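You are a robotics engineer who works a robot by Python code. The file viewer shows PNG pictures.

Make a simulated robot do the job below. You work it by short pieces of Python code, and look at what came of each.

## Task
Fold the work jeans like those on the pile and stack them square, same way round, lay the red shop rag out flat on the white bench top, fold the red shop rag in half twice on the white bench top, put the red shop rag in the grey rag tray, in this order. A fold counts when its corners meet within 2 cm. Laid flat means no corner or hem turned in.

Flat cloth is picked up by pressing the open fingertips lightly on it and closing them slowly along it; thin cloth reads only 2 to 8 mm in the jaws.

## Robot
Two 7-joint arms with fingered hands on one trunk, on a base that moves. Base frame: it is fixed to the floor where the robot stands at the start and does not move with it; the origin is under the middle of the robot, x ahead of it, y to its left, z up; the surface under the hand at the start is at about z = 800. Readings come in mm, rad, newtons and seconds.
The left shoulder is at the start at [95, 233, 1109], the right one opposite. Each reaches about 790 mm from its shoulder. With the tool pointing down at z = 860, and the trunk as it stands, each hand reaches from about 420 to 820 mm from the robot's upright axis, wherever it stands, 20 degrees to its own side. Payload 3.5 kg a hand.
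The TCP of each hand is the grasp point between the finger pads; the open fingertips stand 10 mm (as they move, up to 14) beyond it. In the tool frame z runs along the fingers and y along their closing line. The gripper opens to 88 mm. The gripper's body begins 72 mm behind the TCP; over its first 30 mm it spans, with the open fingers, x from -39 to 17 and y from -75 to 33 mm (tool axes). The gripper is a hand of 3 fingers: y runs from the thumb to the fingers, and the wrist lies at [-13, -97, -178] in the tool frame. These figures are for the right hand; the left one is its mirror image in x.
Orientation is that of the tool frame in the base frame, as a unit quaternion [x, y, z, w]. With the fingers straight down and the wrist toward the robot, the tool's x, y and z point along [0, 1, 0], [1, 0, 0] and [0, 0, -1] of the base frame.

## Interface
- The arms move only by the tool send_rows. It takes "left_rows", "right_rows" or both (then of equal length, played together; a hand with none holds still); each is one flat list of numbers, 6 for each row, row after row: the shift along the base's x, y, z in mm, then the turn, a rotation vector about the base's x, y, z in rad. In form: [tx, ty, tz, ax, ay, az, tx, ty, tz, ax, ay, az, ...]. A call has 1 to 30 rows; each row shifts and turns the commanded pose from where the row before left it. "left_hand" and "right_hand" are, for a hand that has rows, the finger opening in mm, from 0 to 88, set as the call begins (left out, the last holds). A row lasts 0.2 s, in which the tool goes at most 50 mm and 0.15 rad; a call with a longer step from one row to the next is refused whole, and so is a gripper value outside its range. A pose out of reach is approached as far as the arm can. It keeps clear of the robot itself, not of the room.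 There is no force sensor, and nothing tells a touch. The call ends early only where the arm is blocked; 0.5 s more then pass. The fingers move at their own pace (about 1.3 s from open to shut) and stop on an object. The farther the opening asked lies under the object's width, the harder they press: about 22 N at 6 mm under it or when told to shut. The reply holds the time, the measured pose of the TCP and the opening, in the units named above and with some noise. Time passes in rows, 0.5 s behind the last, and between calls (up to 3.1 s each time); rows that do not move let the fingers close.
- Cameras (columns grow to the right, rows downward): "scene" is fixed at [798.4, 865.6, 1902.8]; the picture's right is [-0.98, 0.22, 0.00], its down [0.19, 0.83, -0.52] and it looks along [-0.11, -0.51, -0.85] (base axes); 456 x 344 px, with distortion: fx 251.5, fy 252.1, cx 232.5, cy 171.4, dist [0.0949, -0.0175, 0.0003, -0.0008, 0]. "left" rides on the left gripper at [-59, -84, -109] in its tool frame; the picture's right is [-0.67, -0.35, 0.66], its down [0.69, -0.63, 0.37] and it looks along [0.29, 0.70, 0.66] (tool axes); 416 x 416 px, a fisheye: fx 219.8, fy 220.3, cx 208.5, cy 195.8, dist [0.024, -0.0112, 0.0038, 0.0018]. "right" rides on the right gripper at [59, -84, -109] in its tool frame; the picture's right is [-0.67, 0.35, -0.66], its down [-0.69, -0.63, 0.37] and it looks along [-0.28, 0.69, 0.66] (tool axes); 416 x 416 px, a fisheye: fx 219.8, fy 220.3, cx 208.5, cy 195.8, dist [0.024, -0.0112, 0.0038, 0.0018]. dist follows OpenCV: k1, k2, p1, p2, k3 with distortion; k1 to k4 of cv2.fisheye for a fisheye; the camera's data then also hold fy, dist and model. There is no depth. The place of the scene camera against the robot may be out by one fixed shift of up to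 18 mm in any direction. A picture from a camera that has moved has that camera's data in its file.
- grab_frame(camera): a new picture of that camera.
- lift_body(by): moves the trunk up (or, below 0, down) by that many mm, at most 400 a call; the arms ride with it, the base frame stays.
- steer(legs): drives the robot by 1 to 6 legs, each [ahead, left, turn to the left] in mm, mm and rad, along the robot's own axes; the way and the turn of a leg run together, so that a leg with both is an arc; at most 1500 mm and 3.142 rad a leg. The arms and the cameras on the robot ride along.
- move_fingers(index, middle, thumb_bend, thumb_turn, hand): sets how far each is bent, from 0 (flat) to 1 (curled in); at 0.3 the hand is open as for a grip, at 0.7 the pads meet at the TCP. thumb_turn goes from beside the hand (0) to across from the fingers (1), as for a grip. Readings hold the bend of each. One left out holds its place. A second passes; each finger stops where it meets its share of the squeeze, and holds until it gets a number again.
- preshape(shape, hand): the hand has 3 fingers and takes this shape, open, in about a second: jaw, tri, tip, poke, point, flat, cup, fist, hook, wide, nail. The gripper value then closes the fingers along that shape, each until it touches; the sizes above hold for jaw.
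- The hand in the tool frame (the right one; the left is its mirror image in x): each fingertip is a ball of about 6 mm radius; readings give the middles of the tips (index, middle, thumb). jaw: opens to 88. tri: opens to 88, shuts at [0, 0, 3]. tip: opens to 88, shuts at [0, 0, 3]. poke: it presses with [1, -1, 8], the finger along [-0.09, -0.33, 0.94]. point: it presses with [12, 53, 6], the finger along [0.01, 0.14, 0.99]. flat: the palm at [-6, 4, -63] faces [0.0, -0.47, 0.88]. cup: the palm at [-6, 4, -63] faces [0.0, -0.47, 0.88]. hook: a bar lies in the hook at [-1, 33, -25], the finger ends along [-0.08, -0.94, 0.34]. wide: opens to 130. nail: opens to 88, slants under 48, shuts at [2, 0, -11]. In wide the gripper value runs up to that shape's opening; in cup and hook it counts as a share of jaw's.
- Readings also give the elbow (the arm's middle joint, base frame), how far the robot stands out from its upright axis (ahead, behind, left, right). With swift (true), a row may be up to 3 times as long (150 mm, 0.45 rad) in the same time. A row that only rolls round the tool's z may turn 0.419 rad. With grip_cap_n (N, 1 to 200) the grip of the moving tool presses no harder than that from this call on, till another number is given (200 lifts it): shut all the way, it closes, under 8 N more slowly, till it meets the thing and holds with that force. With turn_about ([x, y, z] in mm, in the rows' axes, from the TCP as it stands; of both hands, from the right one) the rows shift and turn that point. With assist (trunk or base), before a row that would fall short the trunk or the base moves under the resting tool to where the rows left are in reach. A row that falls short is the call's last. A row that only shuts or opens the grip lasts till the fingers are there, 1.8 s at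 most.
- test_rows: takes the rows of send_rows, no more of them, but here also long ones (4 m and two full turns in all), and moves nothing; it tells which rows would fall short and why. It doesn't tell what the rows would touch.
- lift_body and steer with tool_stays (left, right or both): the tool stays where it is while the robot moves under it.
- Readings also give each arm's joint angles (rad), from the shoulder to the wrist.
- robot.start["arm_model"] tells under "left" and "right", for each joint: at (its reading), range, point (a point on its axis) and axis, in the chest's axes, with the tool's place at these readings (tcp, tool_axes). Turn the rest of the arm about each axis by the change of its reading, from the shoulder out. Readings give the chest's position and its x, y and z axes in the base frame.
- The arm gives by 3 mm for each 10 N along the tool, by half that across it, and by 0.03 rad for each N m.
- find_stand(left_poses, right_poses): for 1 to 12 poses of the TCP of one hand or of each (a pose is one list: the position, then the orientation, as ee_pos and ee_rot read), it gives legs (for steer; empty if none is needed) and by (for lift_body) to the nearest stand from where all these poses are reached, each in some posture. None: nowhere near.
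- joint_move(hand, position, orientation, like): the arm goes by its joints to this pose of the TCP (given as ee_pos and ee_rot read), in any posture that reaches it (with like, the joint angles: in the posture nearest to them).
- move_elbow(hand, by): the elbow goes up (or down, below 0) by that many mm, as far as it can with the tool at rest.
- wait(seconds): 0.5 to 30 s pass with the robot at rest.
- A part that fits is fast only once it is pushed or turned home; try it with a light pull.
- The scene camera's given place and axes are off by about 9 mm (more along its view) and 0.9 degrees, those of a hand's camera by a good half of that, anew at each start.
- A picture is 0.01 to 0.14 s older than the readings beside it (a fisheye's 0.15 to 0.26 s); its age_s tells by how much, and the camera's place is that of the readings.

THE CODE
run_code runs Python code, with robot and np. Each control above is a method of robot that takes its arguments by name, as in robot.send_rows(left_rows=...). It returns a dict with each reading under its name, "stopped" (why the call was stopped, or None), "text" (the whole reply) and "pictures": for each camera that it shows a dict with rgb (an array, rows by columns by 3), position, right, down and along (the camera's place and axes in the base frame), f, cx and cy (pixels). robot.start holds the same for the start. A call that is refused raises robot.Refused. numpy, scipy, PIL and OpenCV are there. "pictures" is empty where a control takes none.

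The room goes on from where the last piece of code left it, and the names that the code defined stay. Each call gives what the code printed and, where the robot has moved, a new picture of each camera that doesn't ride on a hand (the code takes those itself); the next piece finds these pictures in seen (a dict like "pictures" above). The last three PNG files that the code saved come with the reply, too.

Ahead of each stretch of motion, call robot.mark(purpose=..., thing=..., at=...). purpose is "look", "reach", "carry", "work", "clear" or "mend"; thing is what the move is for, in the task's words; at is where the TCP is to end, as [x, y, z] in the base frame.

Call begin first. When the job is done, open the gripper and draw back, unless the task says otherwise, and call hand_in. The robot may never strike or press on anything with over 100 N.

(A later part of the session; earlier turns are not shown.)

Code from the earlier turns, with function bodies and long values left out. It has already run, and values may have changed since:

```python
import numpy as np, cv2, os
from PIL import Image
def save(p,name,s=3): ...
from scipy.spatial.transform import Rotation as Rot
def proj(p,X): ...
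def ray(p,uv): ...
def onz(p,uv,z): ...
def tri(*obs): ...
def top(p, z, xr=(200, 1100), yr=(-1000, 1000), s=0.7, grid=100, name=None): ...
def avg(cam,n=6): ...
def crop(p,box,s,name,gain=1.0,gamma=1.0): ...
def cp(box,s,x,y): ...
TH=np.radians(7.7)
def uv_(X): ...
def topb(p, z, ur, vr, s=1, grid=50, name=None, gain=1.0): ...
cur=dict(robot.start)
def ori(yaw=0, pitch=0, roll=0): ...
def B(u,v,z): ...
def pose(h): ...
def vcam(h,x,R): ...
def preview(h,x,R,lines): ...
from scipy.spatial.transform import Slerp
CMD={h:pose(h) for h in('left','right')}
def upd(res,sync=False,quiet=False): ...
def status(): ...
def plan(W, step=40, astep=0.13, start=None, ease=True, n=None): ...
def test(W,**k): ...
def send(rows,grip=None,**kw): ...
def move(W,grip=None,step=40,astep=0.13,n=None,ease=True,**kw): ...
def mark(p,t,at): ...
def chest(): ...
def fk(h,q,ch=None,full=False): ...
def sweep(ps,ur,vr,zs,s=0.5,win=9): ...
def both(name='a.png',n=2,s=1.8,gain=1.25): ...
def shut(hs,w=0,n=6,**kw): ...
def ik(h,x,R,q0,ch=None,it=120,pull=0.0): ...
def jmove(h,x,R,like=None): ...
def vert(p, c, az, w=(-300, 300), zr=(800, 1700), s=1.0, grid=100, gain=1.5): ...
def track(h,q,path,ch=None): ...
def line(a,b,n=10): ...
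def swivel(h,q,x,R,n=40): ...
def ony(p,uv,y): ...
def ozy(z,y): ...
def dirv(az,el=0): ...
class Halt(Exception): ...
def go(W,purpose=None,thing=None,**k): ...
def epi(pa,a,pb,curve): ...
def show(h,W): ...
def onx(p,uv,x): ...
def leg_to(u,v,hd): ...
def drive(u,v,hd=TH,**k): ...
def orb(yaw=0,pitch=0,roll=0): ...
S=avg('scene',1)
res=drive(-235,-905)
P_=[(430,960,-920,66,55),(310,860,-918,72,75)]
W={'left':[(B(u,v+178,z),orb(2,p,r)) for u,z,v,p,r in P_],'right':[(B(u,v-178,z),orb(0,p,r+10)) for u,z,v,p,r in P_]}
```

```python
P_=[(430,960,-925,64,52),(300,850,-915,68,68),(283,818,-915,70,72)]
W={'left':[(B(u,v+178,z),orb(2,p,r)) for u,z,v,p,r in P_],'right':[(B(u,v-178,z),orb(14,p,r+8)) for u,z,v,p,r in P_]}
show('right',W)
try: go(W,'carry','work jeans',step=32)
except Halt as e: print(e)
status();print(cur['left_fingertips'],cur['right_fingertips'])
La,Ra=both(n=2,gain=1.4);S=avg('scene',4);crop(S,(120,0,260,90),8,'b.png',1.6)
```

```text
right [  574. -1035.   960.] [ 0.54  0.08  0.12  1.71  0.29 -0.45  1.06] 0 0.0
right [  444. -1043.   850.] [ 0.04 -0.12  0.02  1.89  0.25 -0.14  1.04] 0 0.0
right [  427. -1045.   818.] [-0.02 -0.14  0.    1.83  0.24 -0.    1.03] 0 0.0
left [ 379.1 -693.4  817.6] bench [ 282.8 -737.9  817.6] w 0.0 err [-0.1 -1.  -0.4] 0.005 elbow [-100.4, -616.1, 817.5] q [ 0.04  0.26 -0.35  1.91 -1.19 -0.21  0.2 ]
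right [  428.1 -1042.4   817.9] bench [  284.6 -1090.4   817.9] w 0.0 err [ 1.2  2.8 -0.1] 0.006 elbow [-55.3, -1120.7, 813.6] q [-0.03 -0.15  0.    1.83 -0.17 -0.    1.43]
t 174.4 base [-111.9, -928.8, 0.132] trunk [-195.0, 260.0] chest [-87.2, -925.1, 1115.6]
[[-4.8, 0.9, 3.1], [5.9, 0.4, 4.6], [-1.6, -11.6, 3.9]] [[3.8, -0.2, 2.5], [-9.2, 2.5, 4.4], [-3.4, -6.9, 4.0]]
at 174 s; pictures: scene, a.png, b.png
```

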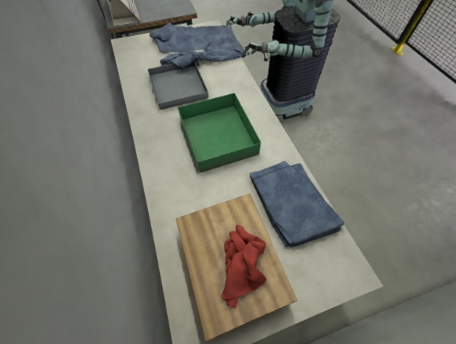

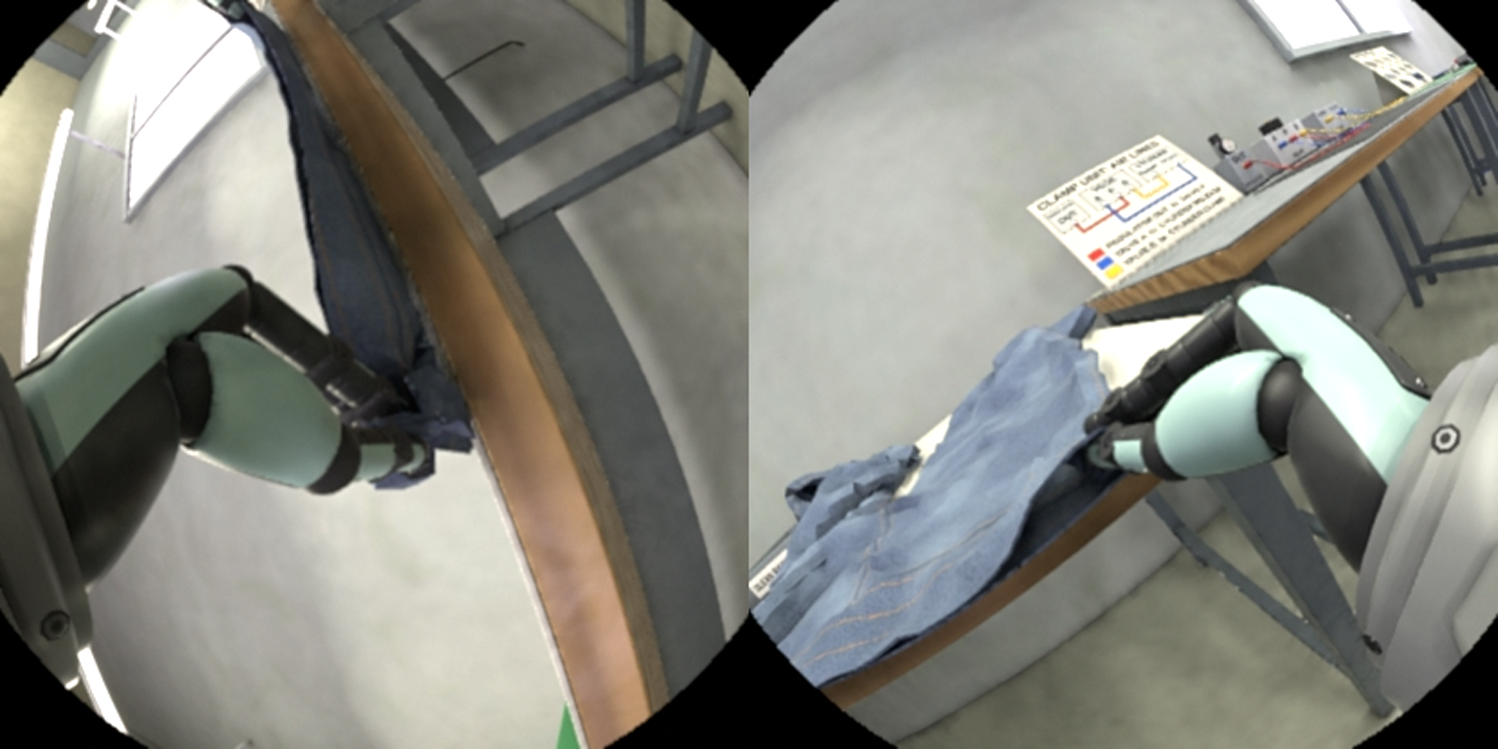

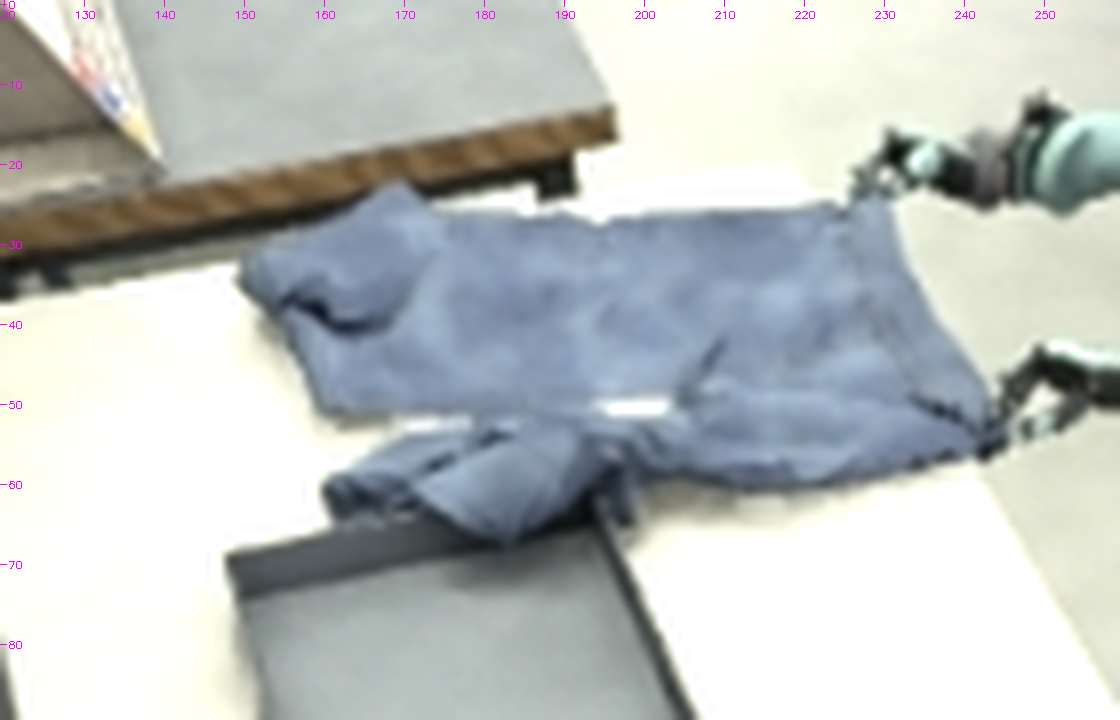

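```python
try:
    mark('clear','work jeans',B(300,-680,1020))
    if not send({'left':np.zeros((3,6))},{'left':50}): raise Halt
    W={'left':[(B(235,-730,822),orb(2,66,65)),(B(250,-700,930),orb(-10,35,30)),(B(330,-680,1040),orb(-22,8,0))]}
    show('left',W)
    go(W,grip={'left':80},step=35)
except Halt as e: print(e)
status()
L15=avg('left',4);R15=avg('right',2);S15=avg('scene',6)
crop(L15,(0,0,416,416),2.4,'a.png',1.4)
Image.fromarray(np.hstack([topb(L15,810,(200,950),(-1250,-550),1.0,50,gain=1.4),topb(S15,810,(200,950),(-1250,-550),1.0,50,gain=1.5)])).save('b.png')
```

```text
left [ 331. -692.  822.] [-0.12  0.17 -0.33  2.04 -1.25 -0.21  0.26] 0 0.0
left [ 342. -660.  930.] [ 0.23  0.19 -0.16  2.44  0.24 -1.42  0.16] 0 0.0
left [ 418. -630. 1040.] [ 1.08  0.15  0.42  1.89  1.55 -2.84  0.97] 0 0.0
left [ 419.6 -628.9 1038.8] bench [ 331.6 -679.4 1038.8] w 81.3 err [ 1.5  0.8 -1.2] 0.006 elbow [159.3, -555.1, 958.1] q [ 0.99  0.48  0.16  1.91  1.6  -2.45  1.  ]
right [  427.9 -1042.4   817.9] bench [  284.4 -1090.3   817.9] w 0.0 err [ 1.   2.8 -0.1] 0.006 elbow [-57.8, -1118.2, 813.3] q [-0.03 -0.15  0.    1.83 -0.17 -0.    1.43]
t 180.2 base [-111.9, -928.8, 0.132] trunk [-195.0, 260.0] chest [-86.1, -925.2, 1117.1]
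at 180 s; pictures: scene, a.png, b.png
```

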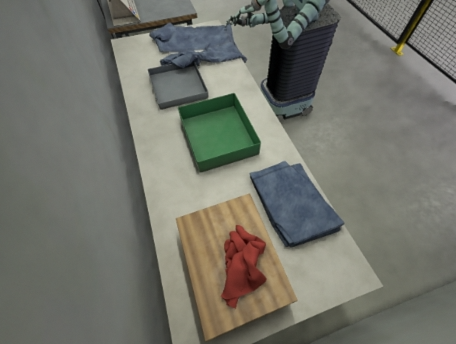

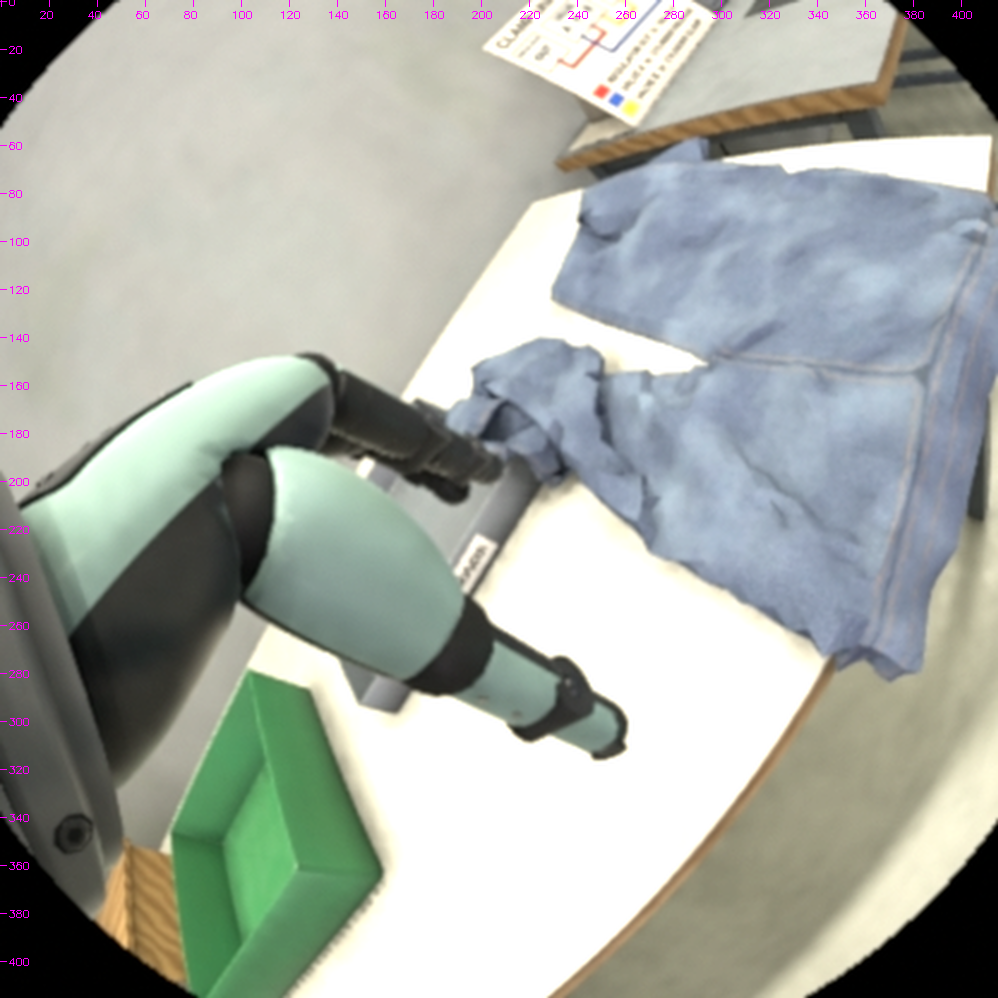

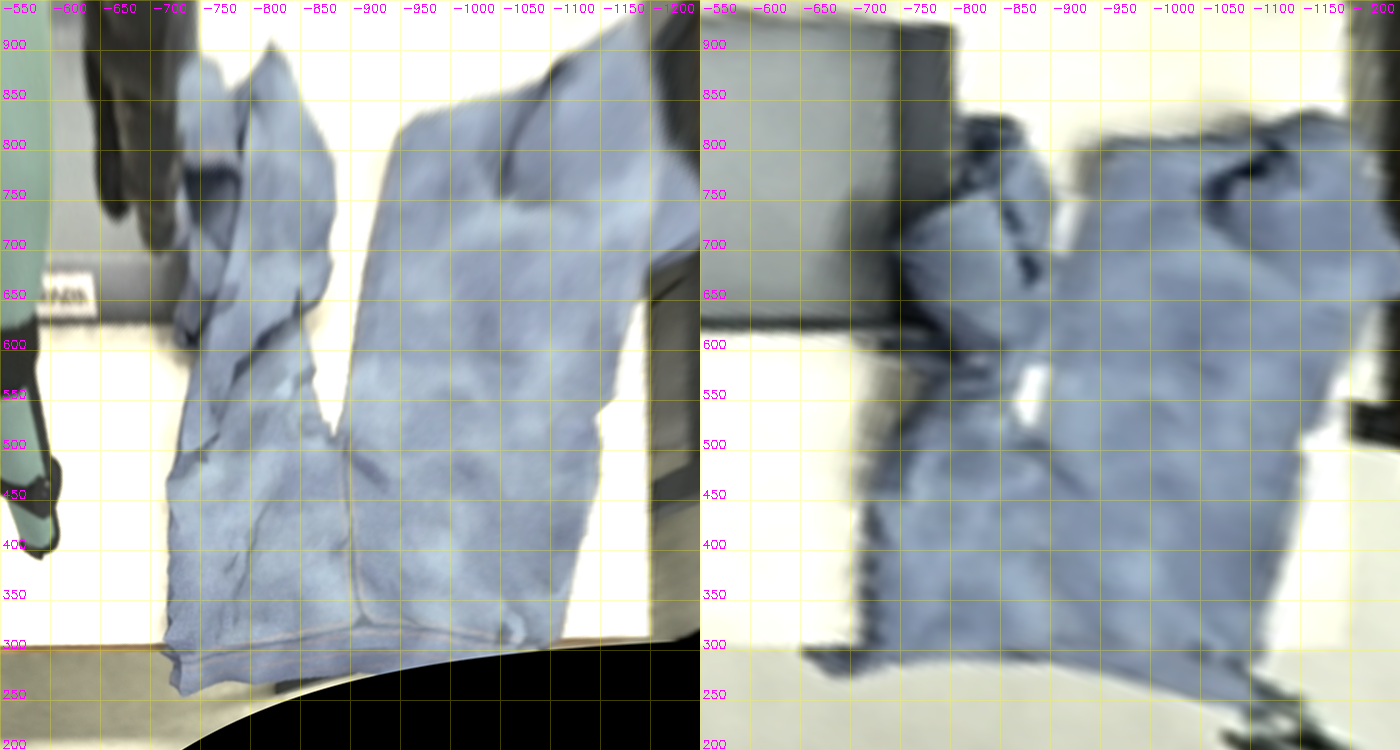

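```python
L15=avg('left',10);R15=avg('right',6)
crop(L15,(300,130,416,300),6,'a.png',1.6)
crop(R15,(0,160,240,400),4,'b.png',1.5)
for px in[(383,279),(370,283),(358,270),(346,279),(363,267),(385,155),(411,165)]: print(px,uv_(onz(L15,px,805)),uv_(onz(L15,px,815)))
def arc(h,c_v,r,u,z0,angs,o): return [(B(u,c_v-r*np.cos(np.radians(a)),z0+r*0.95*np.sin(np.radians(a))),o(a)) for a in angs]
W={'right':arc('right',-910,172,280,820,[35,75,110,145,170],lambda a:orb(14,70-0.03*a,80-a))}
show('right',W);t=test(W)
```

```text
(383, 279) [ 254.2 -733.1  805. ] [ 253.1 -732.   815. ]
(370, 283) [ 268.2 -720.   805. ] [ 266.7 -719.4  815. ]
(358, 270) [ 293.7 -727.6  805. ] [ 291.4 -726.7  815. ]
(346, 279) [ 302.8 -708.4  805. ] [ 300.3 -708.   815. ]
(363, 267) [ 289.2 -734.6  805. ] [ 287.1 -733.5  815. ]
(385, 155) [ 329.  -917.2  805. ] [ 325.6 -910.6  815. ]
(411, 165) [ 279.3 -910.1  805. ] [ 277.5 -903.7  815. ]
right [  418. -1004.   914.] [ 0.02 -0.07 -0.15  2.08 -0.39 -0.21  1.19] 0 0.0
right [ 405. -908.  978.] [ 0.25  0.05 -0.45  2.16 -0.56 -0.55  0.87] 0 0.0
right [ 392. -806.  974.] [ 0.49  0.04 -0.72  1.98 -0.65 -0.78  0.55] 0 0.0
right [ 381. -725.  914.] [ 0.67 -0.03 -0.93  1.64 -0.73 -0.91  0.29] 0 0.0
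right [ 377. -696.  848.] [ 0.75 -0.08 -1.07  1.36 -0.79 -0.97  0.14] 0 0.0
24 rows: every row is in reach
right fingertips at the last pose, as now bent (base frame): [[378.0, -695.0, 845.0], [380.0, -693.0, 858.0], [380.0, -702.0, 852.0]]
at 180 s; pictures: scene, a.png, b.png
```

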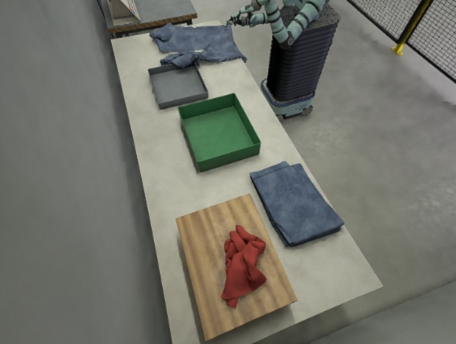

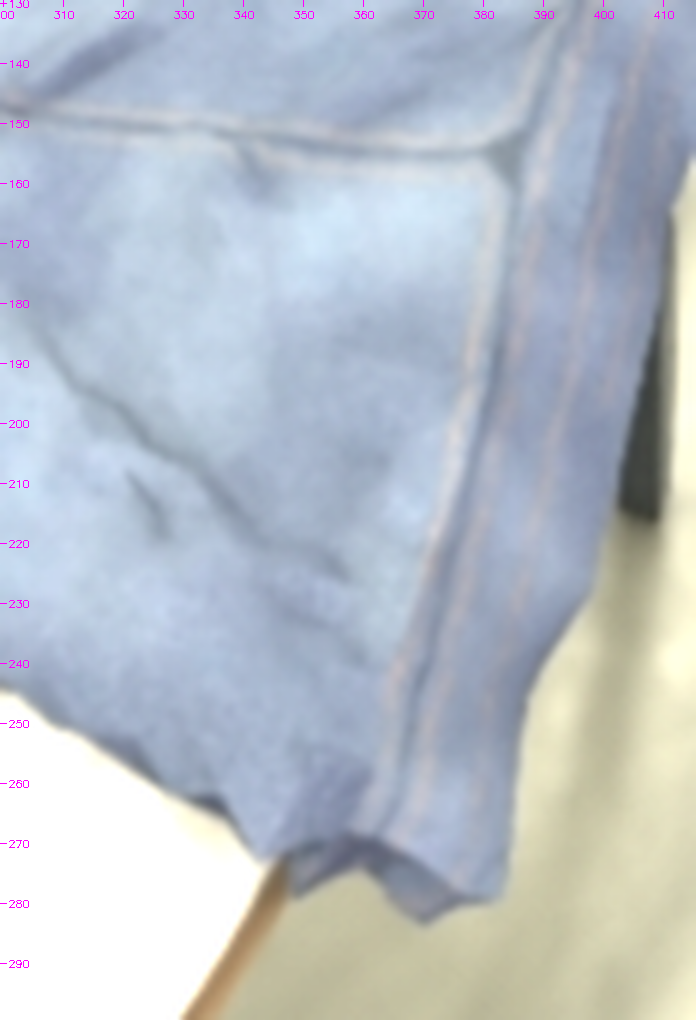

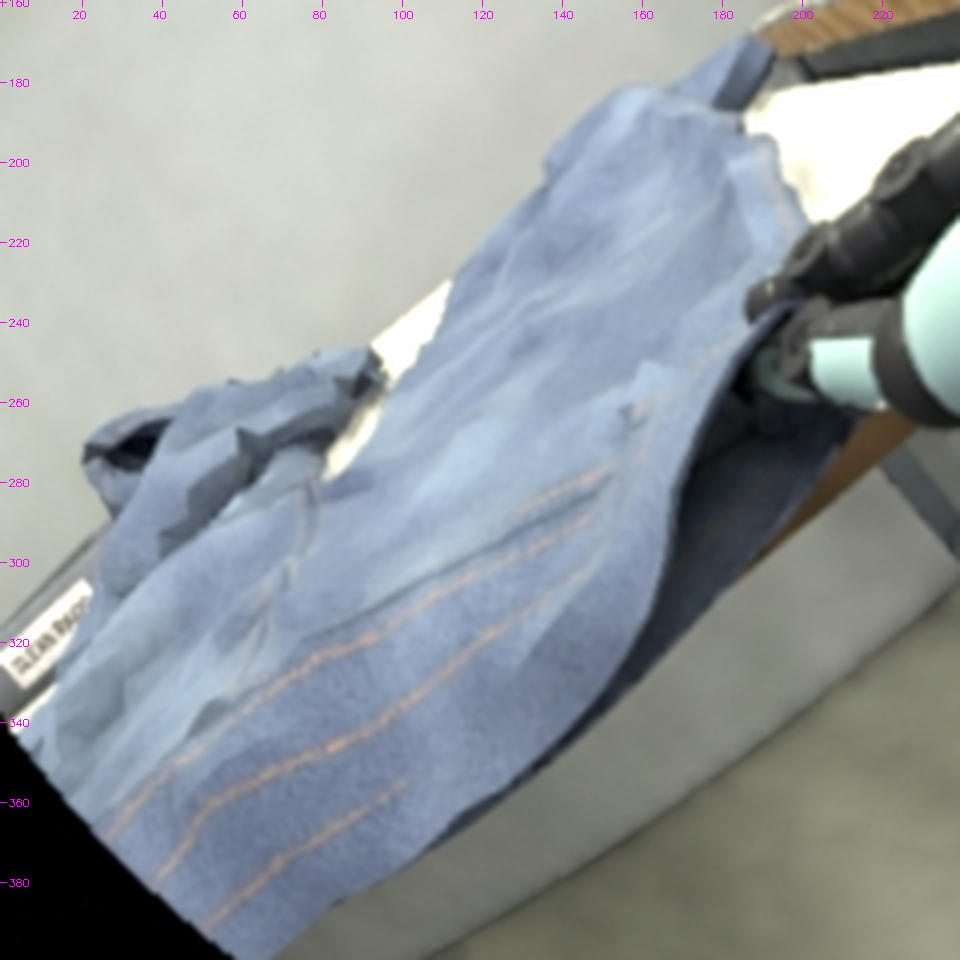

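```python
Wr=arc('right',-910,172,280,820,[35,75,110,145],lambda a:orb(14,70-0.03*a,80-a))+[(B(278,-738,845),orb(14,65,-92))]
a0=CMD['left'];a1=(B(270,-590,935),orb(-42,35,0));Wl=line(a0,a1,5)
W={'right':Wr,'left':Wl}
show('left',W)
try: go(W,'work','work jeans')
except Halt as e: print(e)
status();print(cur['right_fingertips'])
L16=avg('left',3);R16=avg('right',2);S16=avg('scene',4)
crop(L16,(0,0,416,416),2.6,'a.png',1.5);crop(S16,(120,0,260,90),8,'b.png',1.6);crop(R16,(0,0,416,416),2,'c.png',1.5)
```

```text
left [ 404. -613. 1019.] [ 0.86  0.41  0.29  1.98  1.54 -2.33  0.75] 0 0.0
left [ 390. -597.  998.] [ 0.75  0.35  0.42  2.02  1.55 -2.23  0.52] 0 0.0
left [ 375. -581.  977.] [ 0.67  0.29  0.54  2.03  1.61 -2.14  0.3 ] 0 0.0
left [ 361. -565.  956.] [ 0.6   0.24  0.66  2.    1.71 -2.09  0.09] 0 0.0
left [ 347. -549.  935.] [ 0.54  0.21  0.76  1.94  1.84 -2.07 -0.09] 0 0.0
left [ 346.9 -548.5  934.6] bench [ 270.3 -590.   934.6] w 81.3 err [ 0.3  0.  -0.4] 0.01 elbow [47.4, -597.1, 848.8] q [ 0.54  0.22  0.75  1.96  1.84 -2.07 -0.07]
right [ 375.3 -690.8  844.7] bench [ 279.4 -734.9  844.7] w 0.0 err [ 0.9  3.3 -0.3] 0.002 elbow [168.9, -1062.3, 883.8] q [ 0.88 -0.03 -1.22  1.36 -0.63 -1.14  0.26]
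t 185.7 base [-111.9, -928.8, 0.132] trunk [-195.0, 260.0] chest [-85.5, -922.7, 1117.1]
[[3.7, -1.4, 2.3], [-9.1, 3.3, 4.3], [-4.0, -6.3, 2.4]]
at 186 s; pictures: scene, a.png, b.png, c.png
```

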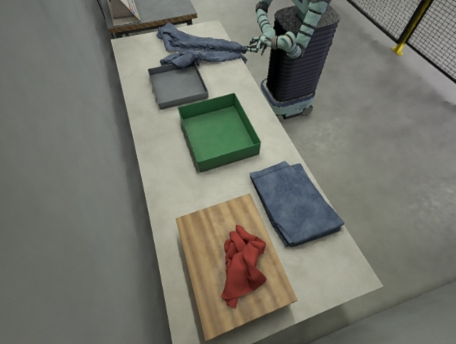

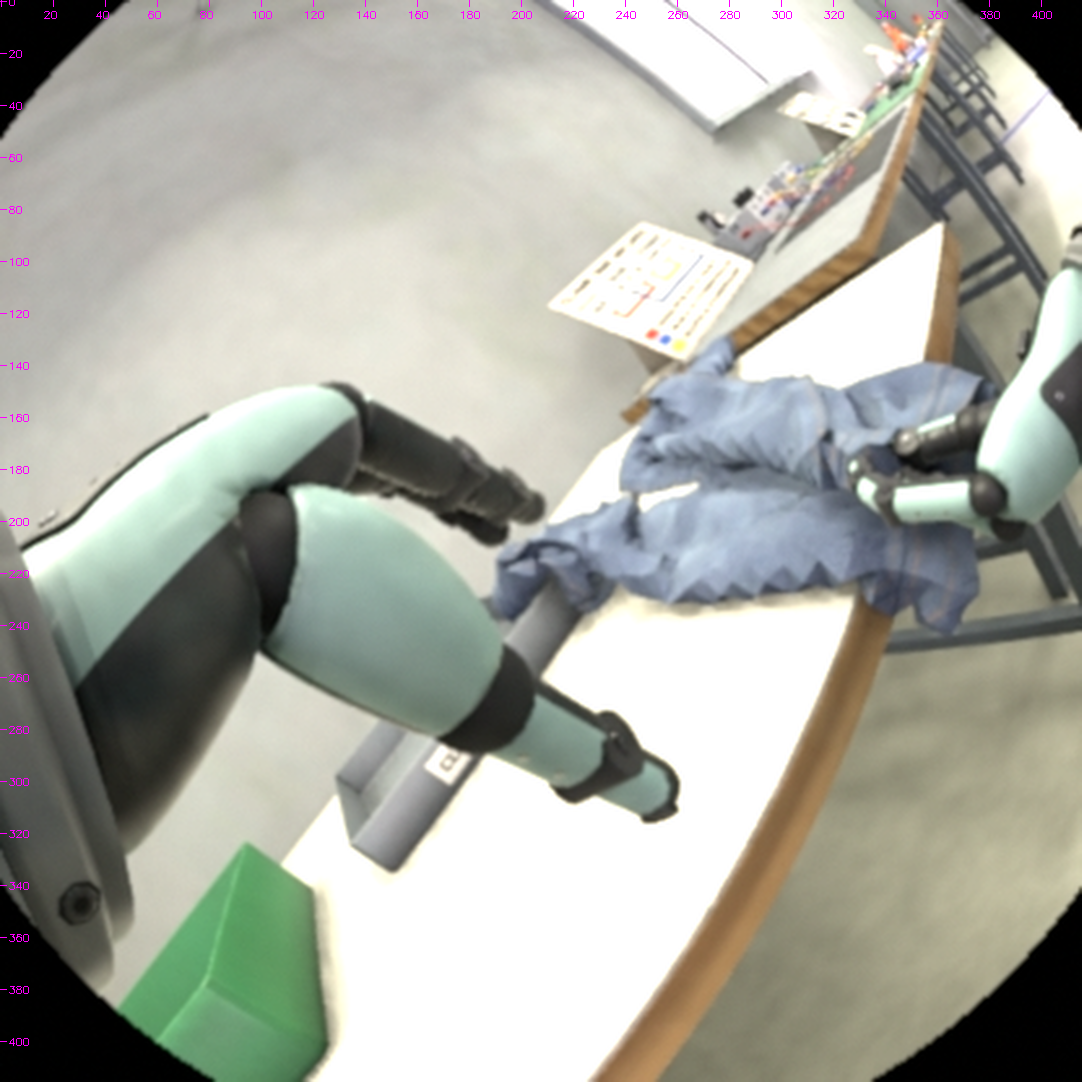

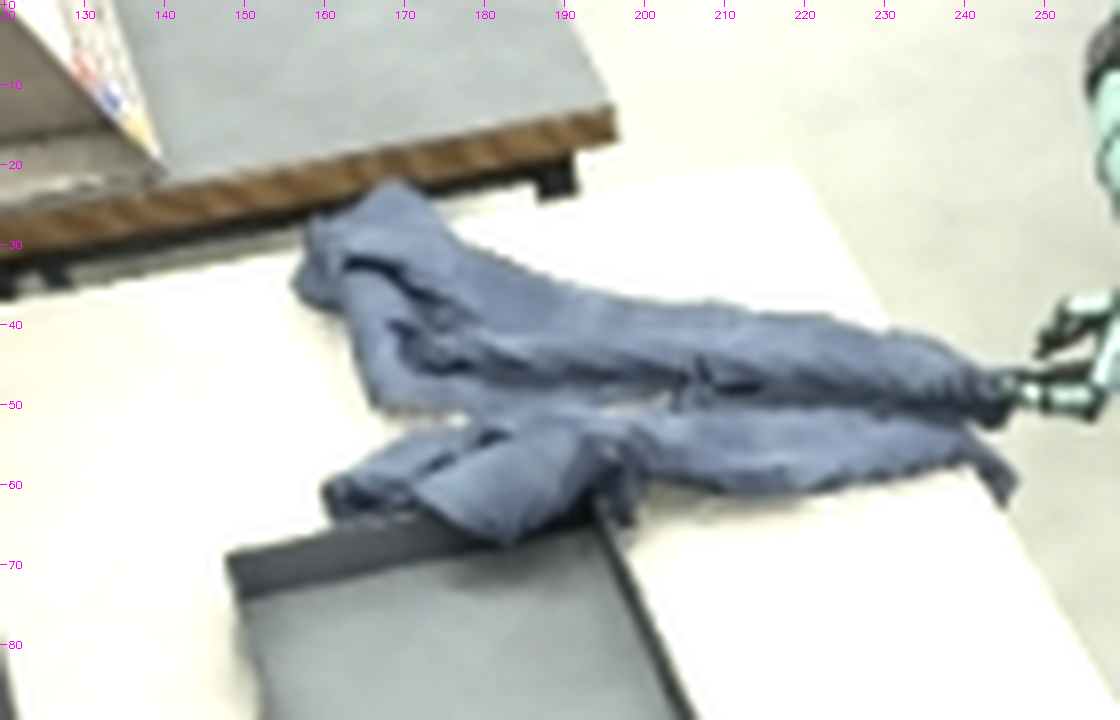

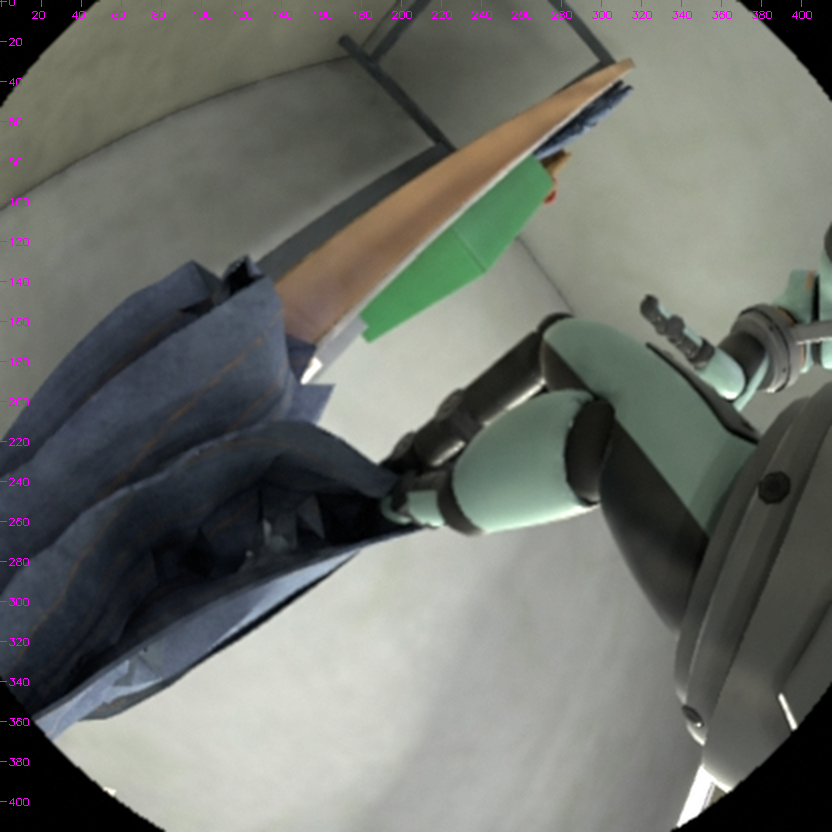

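```python
L16=avg('left',8);R16=avg('right',8)
crop(L16,(290,120,416,260),7.5,'a.png',1.7);crop(R16,(0,110,230,380),4,'b.png',2.3)
print(uv_(R16['position']),uv_(L16['position']))
for nm,a,b in[('b top edge',(365,243),(97,130)),('b2',(355,243),(123,128)),('b3',(352,232),(135,140))]:
    X,e=tri((L16,a),(R16,b));print(nm,uv_(X),e)
```

```text
[ 155.4 -799.2  788. ] [ 134.5 -546.6  976.3]
b top edge [ 291.8 -729.6  740.3] [4.1, 4.1]
b2 [ 294.5 -715.5  754.1] [1.1, 1.1]
b3 [ 290.7 -719.2  769.6] [3.8, 3.8]
at 186 s; pictures: a.png, b.png
```

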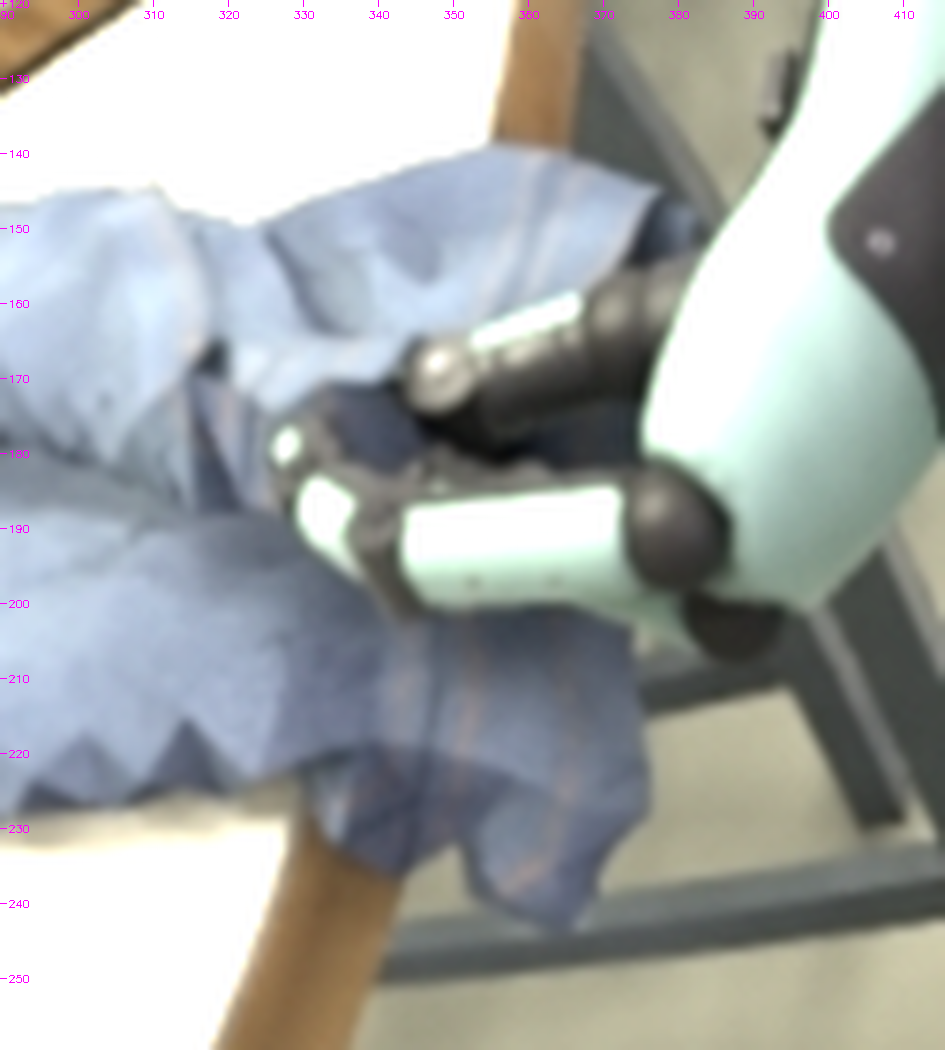

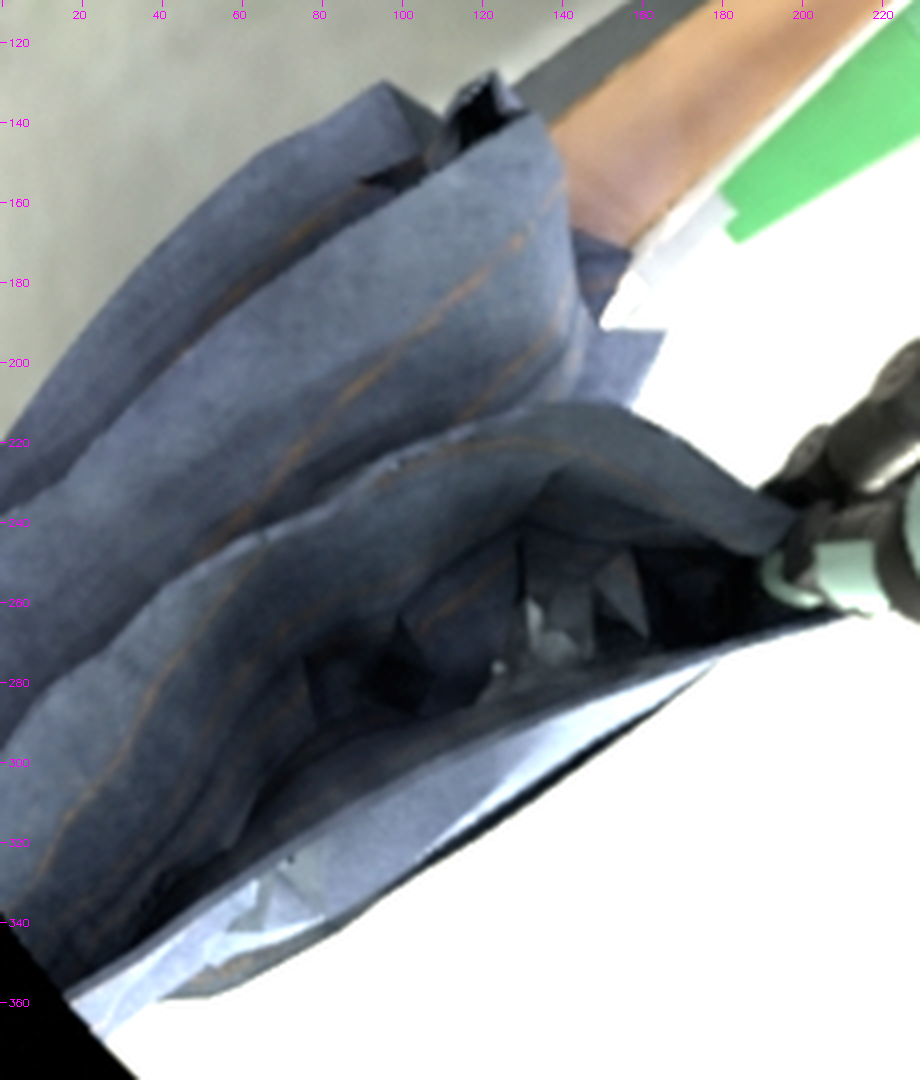

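```python
def dirb(az,el=0): return dirv(az+np.degrees(TH),el)
Rg=ozy(dirb(-3,30),dirb(87))
W={'right':[(B(272,-730,812),Slerp([0,1],Rot.concatenate([CMD['right'][1],Rg]))(0.6)),(B(272,-726,782),Rg)]}
show('right',W)
try: go(W,'work','work jeans',step=18)
except Halt as e: print(e)
status()
L17=avg('left',4);R17=avg('right',3)
crop(L17,(290,120,416,290),6,'a.png',1.7);crop(R17,(0,110,260,400),3.6,'b.png',2.3)
```

```text
right [ 367. -687.  812.] [ 0.91 -0.07 -1.41  1.01 -1.1  -1.17  0.74] 0 0.0
right [ 367. -683.  782.] [ 0.92 -0.33 -1.54  0.34 -1.36 -1.38  1.27] 0 0.0
right hand would fall short: row 6 (row 6: the arm would meet the robot's body; short by 5.0 mm and 0.035 rad; the last pose is in reach with the trunk moved by -50.0 mm; with assist the robot looks for a place from which the rows are in reach)
right fingertips at the last pose, as now bent (base frame): [[370.0, -682.0, 780.0], [365.0, -679.0, 792.0], [368.0, -689.0, 787.0]]
not in reach
left [ 346.9 -548.5  934.6] bench [ 270.3 -590.   934.6] w 81.3 err [ 0.3  0.  -0.4] 0.01 elbow [47.4, -597.1, 848.8] q [ 0.54  0.22  0.75  1.96  1.84 -2.07 -0.07]
right [ 375.3 -690.8  844.7] bench [ 279.4 -734.9  844.7] w 0.0 err [ 0.9  3.3 -0.3] 0.002 elbow [168.9, -1062.3, 883.8] q [ 0.88 -0.03 -1.22  1.36 -0.63 -1.14  0.26]
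t 185.7 base [-111.9, -928.8, 0.132] trunk [-195.0, 260.0] chest [-85.5, -922.7, 1117.1]
at 186 s; pictures: scene, a.png, b.png
```

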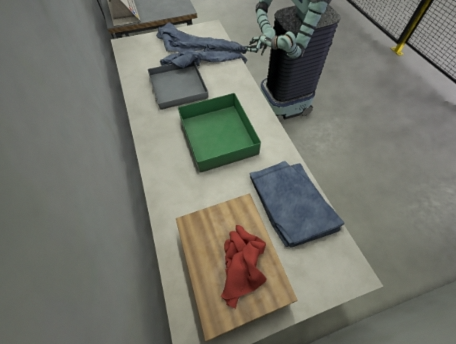

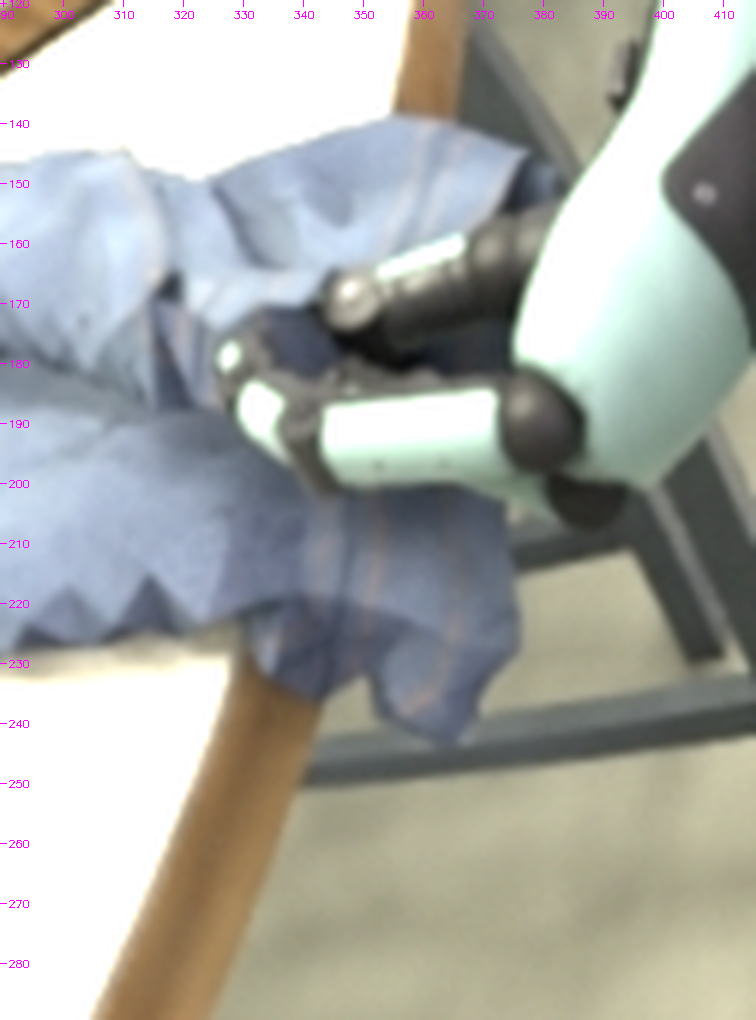

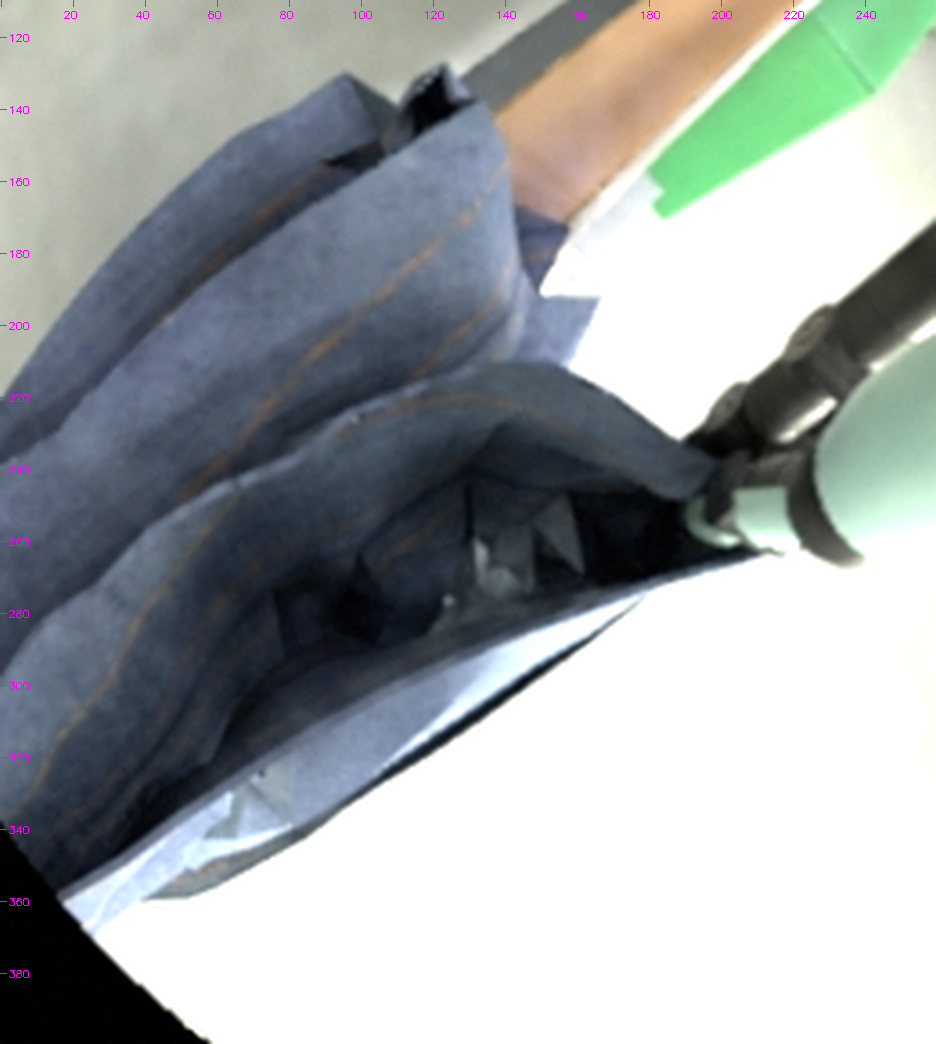

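```python
Rg=ozy(dirb(0,12),dirb(90))
W={'right':[(B(271,-729,815),Slerp([0,1],Rot.concatenate([CMD['right'][1],Rg]))(0.6)),(B(272,-724,787),Rg)]}
try: go(W,'work','work jeans',step=18)
except Halt as e: print(e)
status()
L17=avg('left',4);R17=avg('right',3)
crop(L17,(290,120,416,290),6,'a.png',1.7);crop(R17,(0,110,260,400),3.6,'b.png',2.3)
```

```text
left [ 346.9 -548.5  934.7] bench [ 270.3 -590.   934.7] w 81.3 err [ 0.3  0.  -0.3] 0.01 elbow [47.4, -597.1, 848.8] q [ 0.54  0.22  0.75  1.96  1.84 -2.07 -0.07]
right [ 366.7 -681.3  787.9] bench [ 272.1 -724.3  787.9] w 0.0 err [ 0.1 -0.3  0.9] 0.007 elbow [172.4, -1054.7, 886.6] q [ 0.94 -0.03 -1.47  1.04 -1.06 -1.07  0.81]
t 187.0 base [-111.9, -928.8, 0.132] trunk [-195.0, 260.0] chest [-85.5, -922.8, 1117.2]
at 187 s; pictures: scene, a.png, b.png
```

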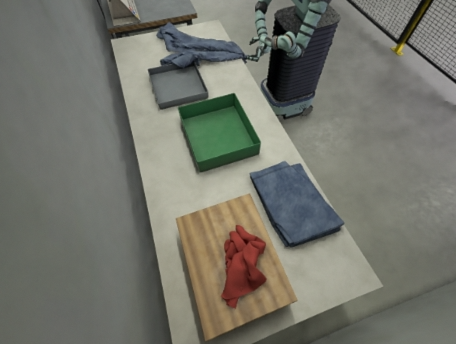

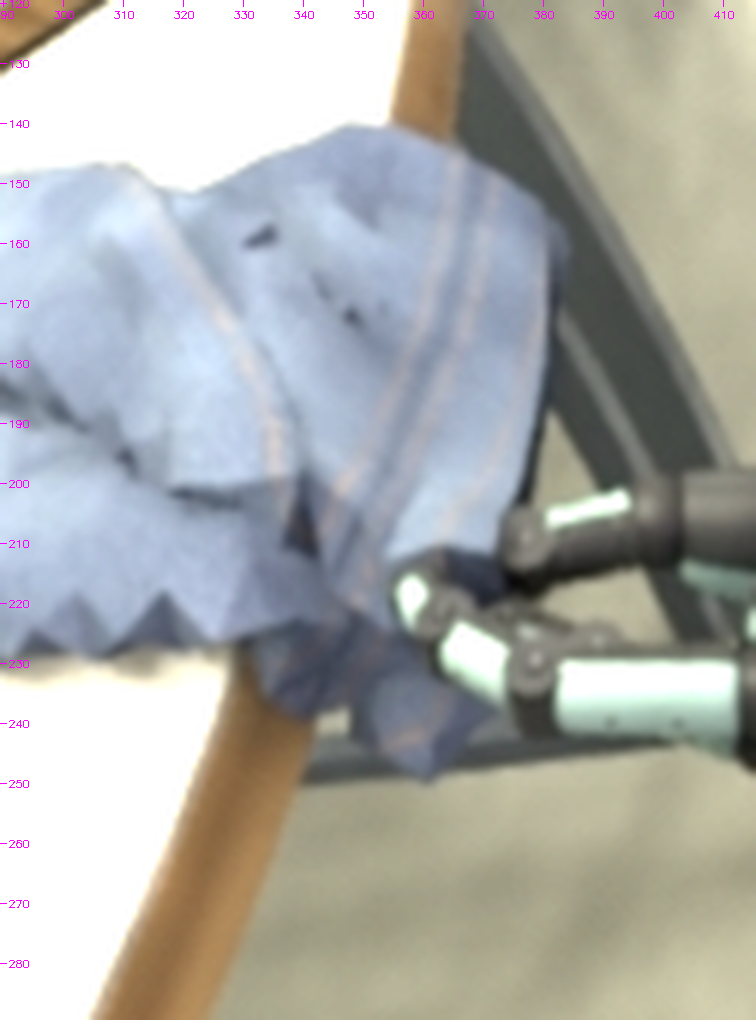

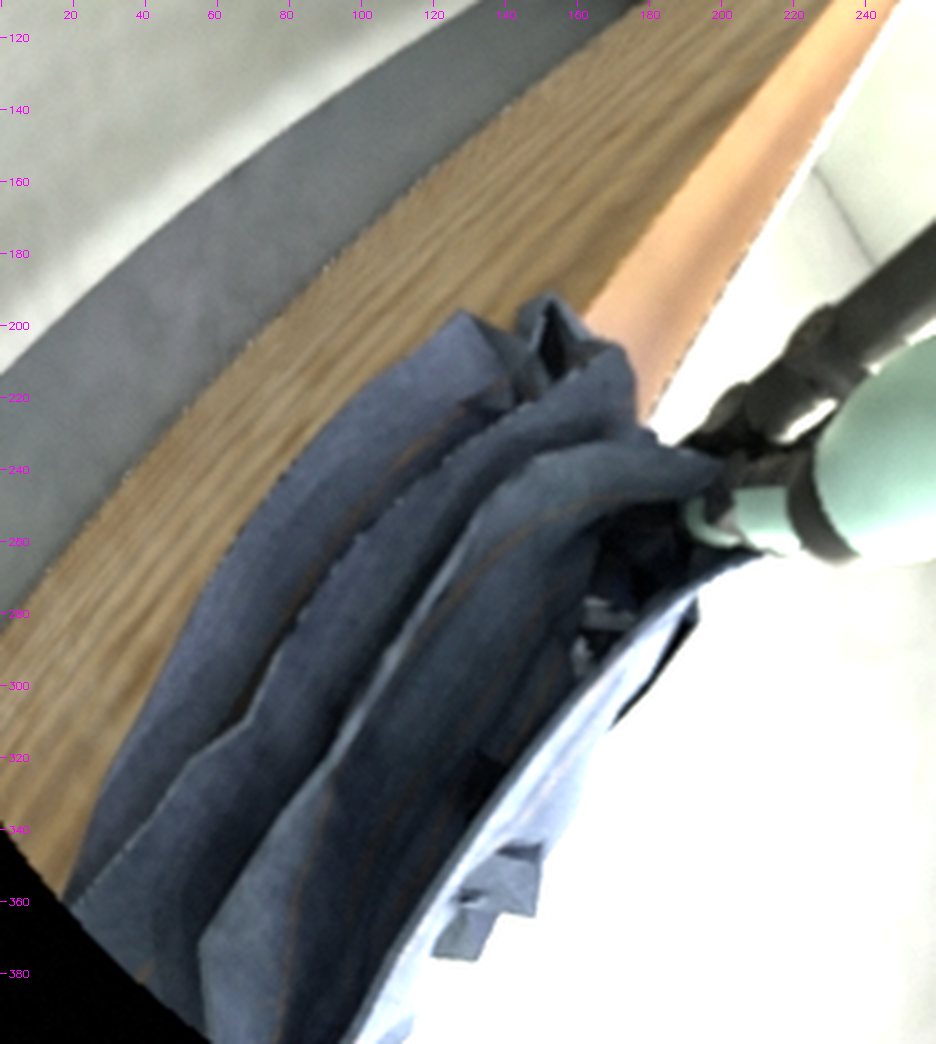

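```python
try:
    mark('clear','work jeans',B(200,-860,830))
    if not send({'right':np.zeros((3,6))},{'right':26}): raise Halt
    W={'right':[(B(232,-728,778),Rg),(B(205,-790,805),orb(5,85,-55)),(B(205,-880,835),orb(5,70,0))]}
    show('right',W)
    go(W,step=30)
except Halt as e: print(e)
status()
L18=avg('left',4);R18=avg('right',3)
crop(L18,(270,120,416,290),6,'a.png',1.7);crop(R18,(0,110,300,416),3.4,'b.png',1.9)
```

```text
right [ 327. -690.  778.] [ 0.86 -0.01 -1.5   1.13 -1.06 -1.13  0.76] 0 0.0
right [ 309. -755.  805.] [ 0.7   0.19 -1.41  1.48 -1.2  -1.23  1.32] 0 0.0
right [ 321. -845.  835.] [ 0.4   0.24 -1.14  1.74 -1.19 -1.4   2.05] 0 0.0
left [ 346.8 -548.5  934.7] bench [ 270.2 -590.   934.7] w 81.3 err [ 0.2  0.  -0.3] 0.01 elbow [47.0, -597.7, 845.1] q [ 0.54  0.22  0.75  1.96  1.84 -2.07 -0.07]
right [ 321.9 -842.7  836.1] bench [ 206.1 -878.2  836.1] w 26.7 err [0.8 1.9 1.1] 0.004 elbow [67.8, -1181.3, 822.4] q [ 0.39  0.22 -1.13  1.75 -1.21 -1.38  2.04]
t 192.1 base [-111.9, -928.8, 0.132] trunk [-195.0, 260.0] chest [-86.7, -924.8, 1115.5]
at 192 s; pictures: scene, a.png, b.png
```

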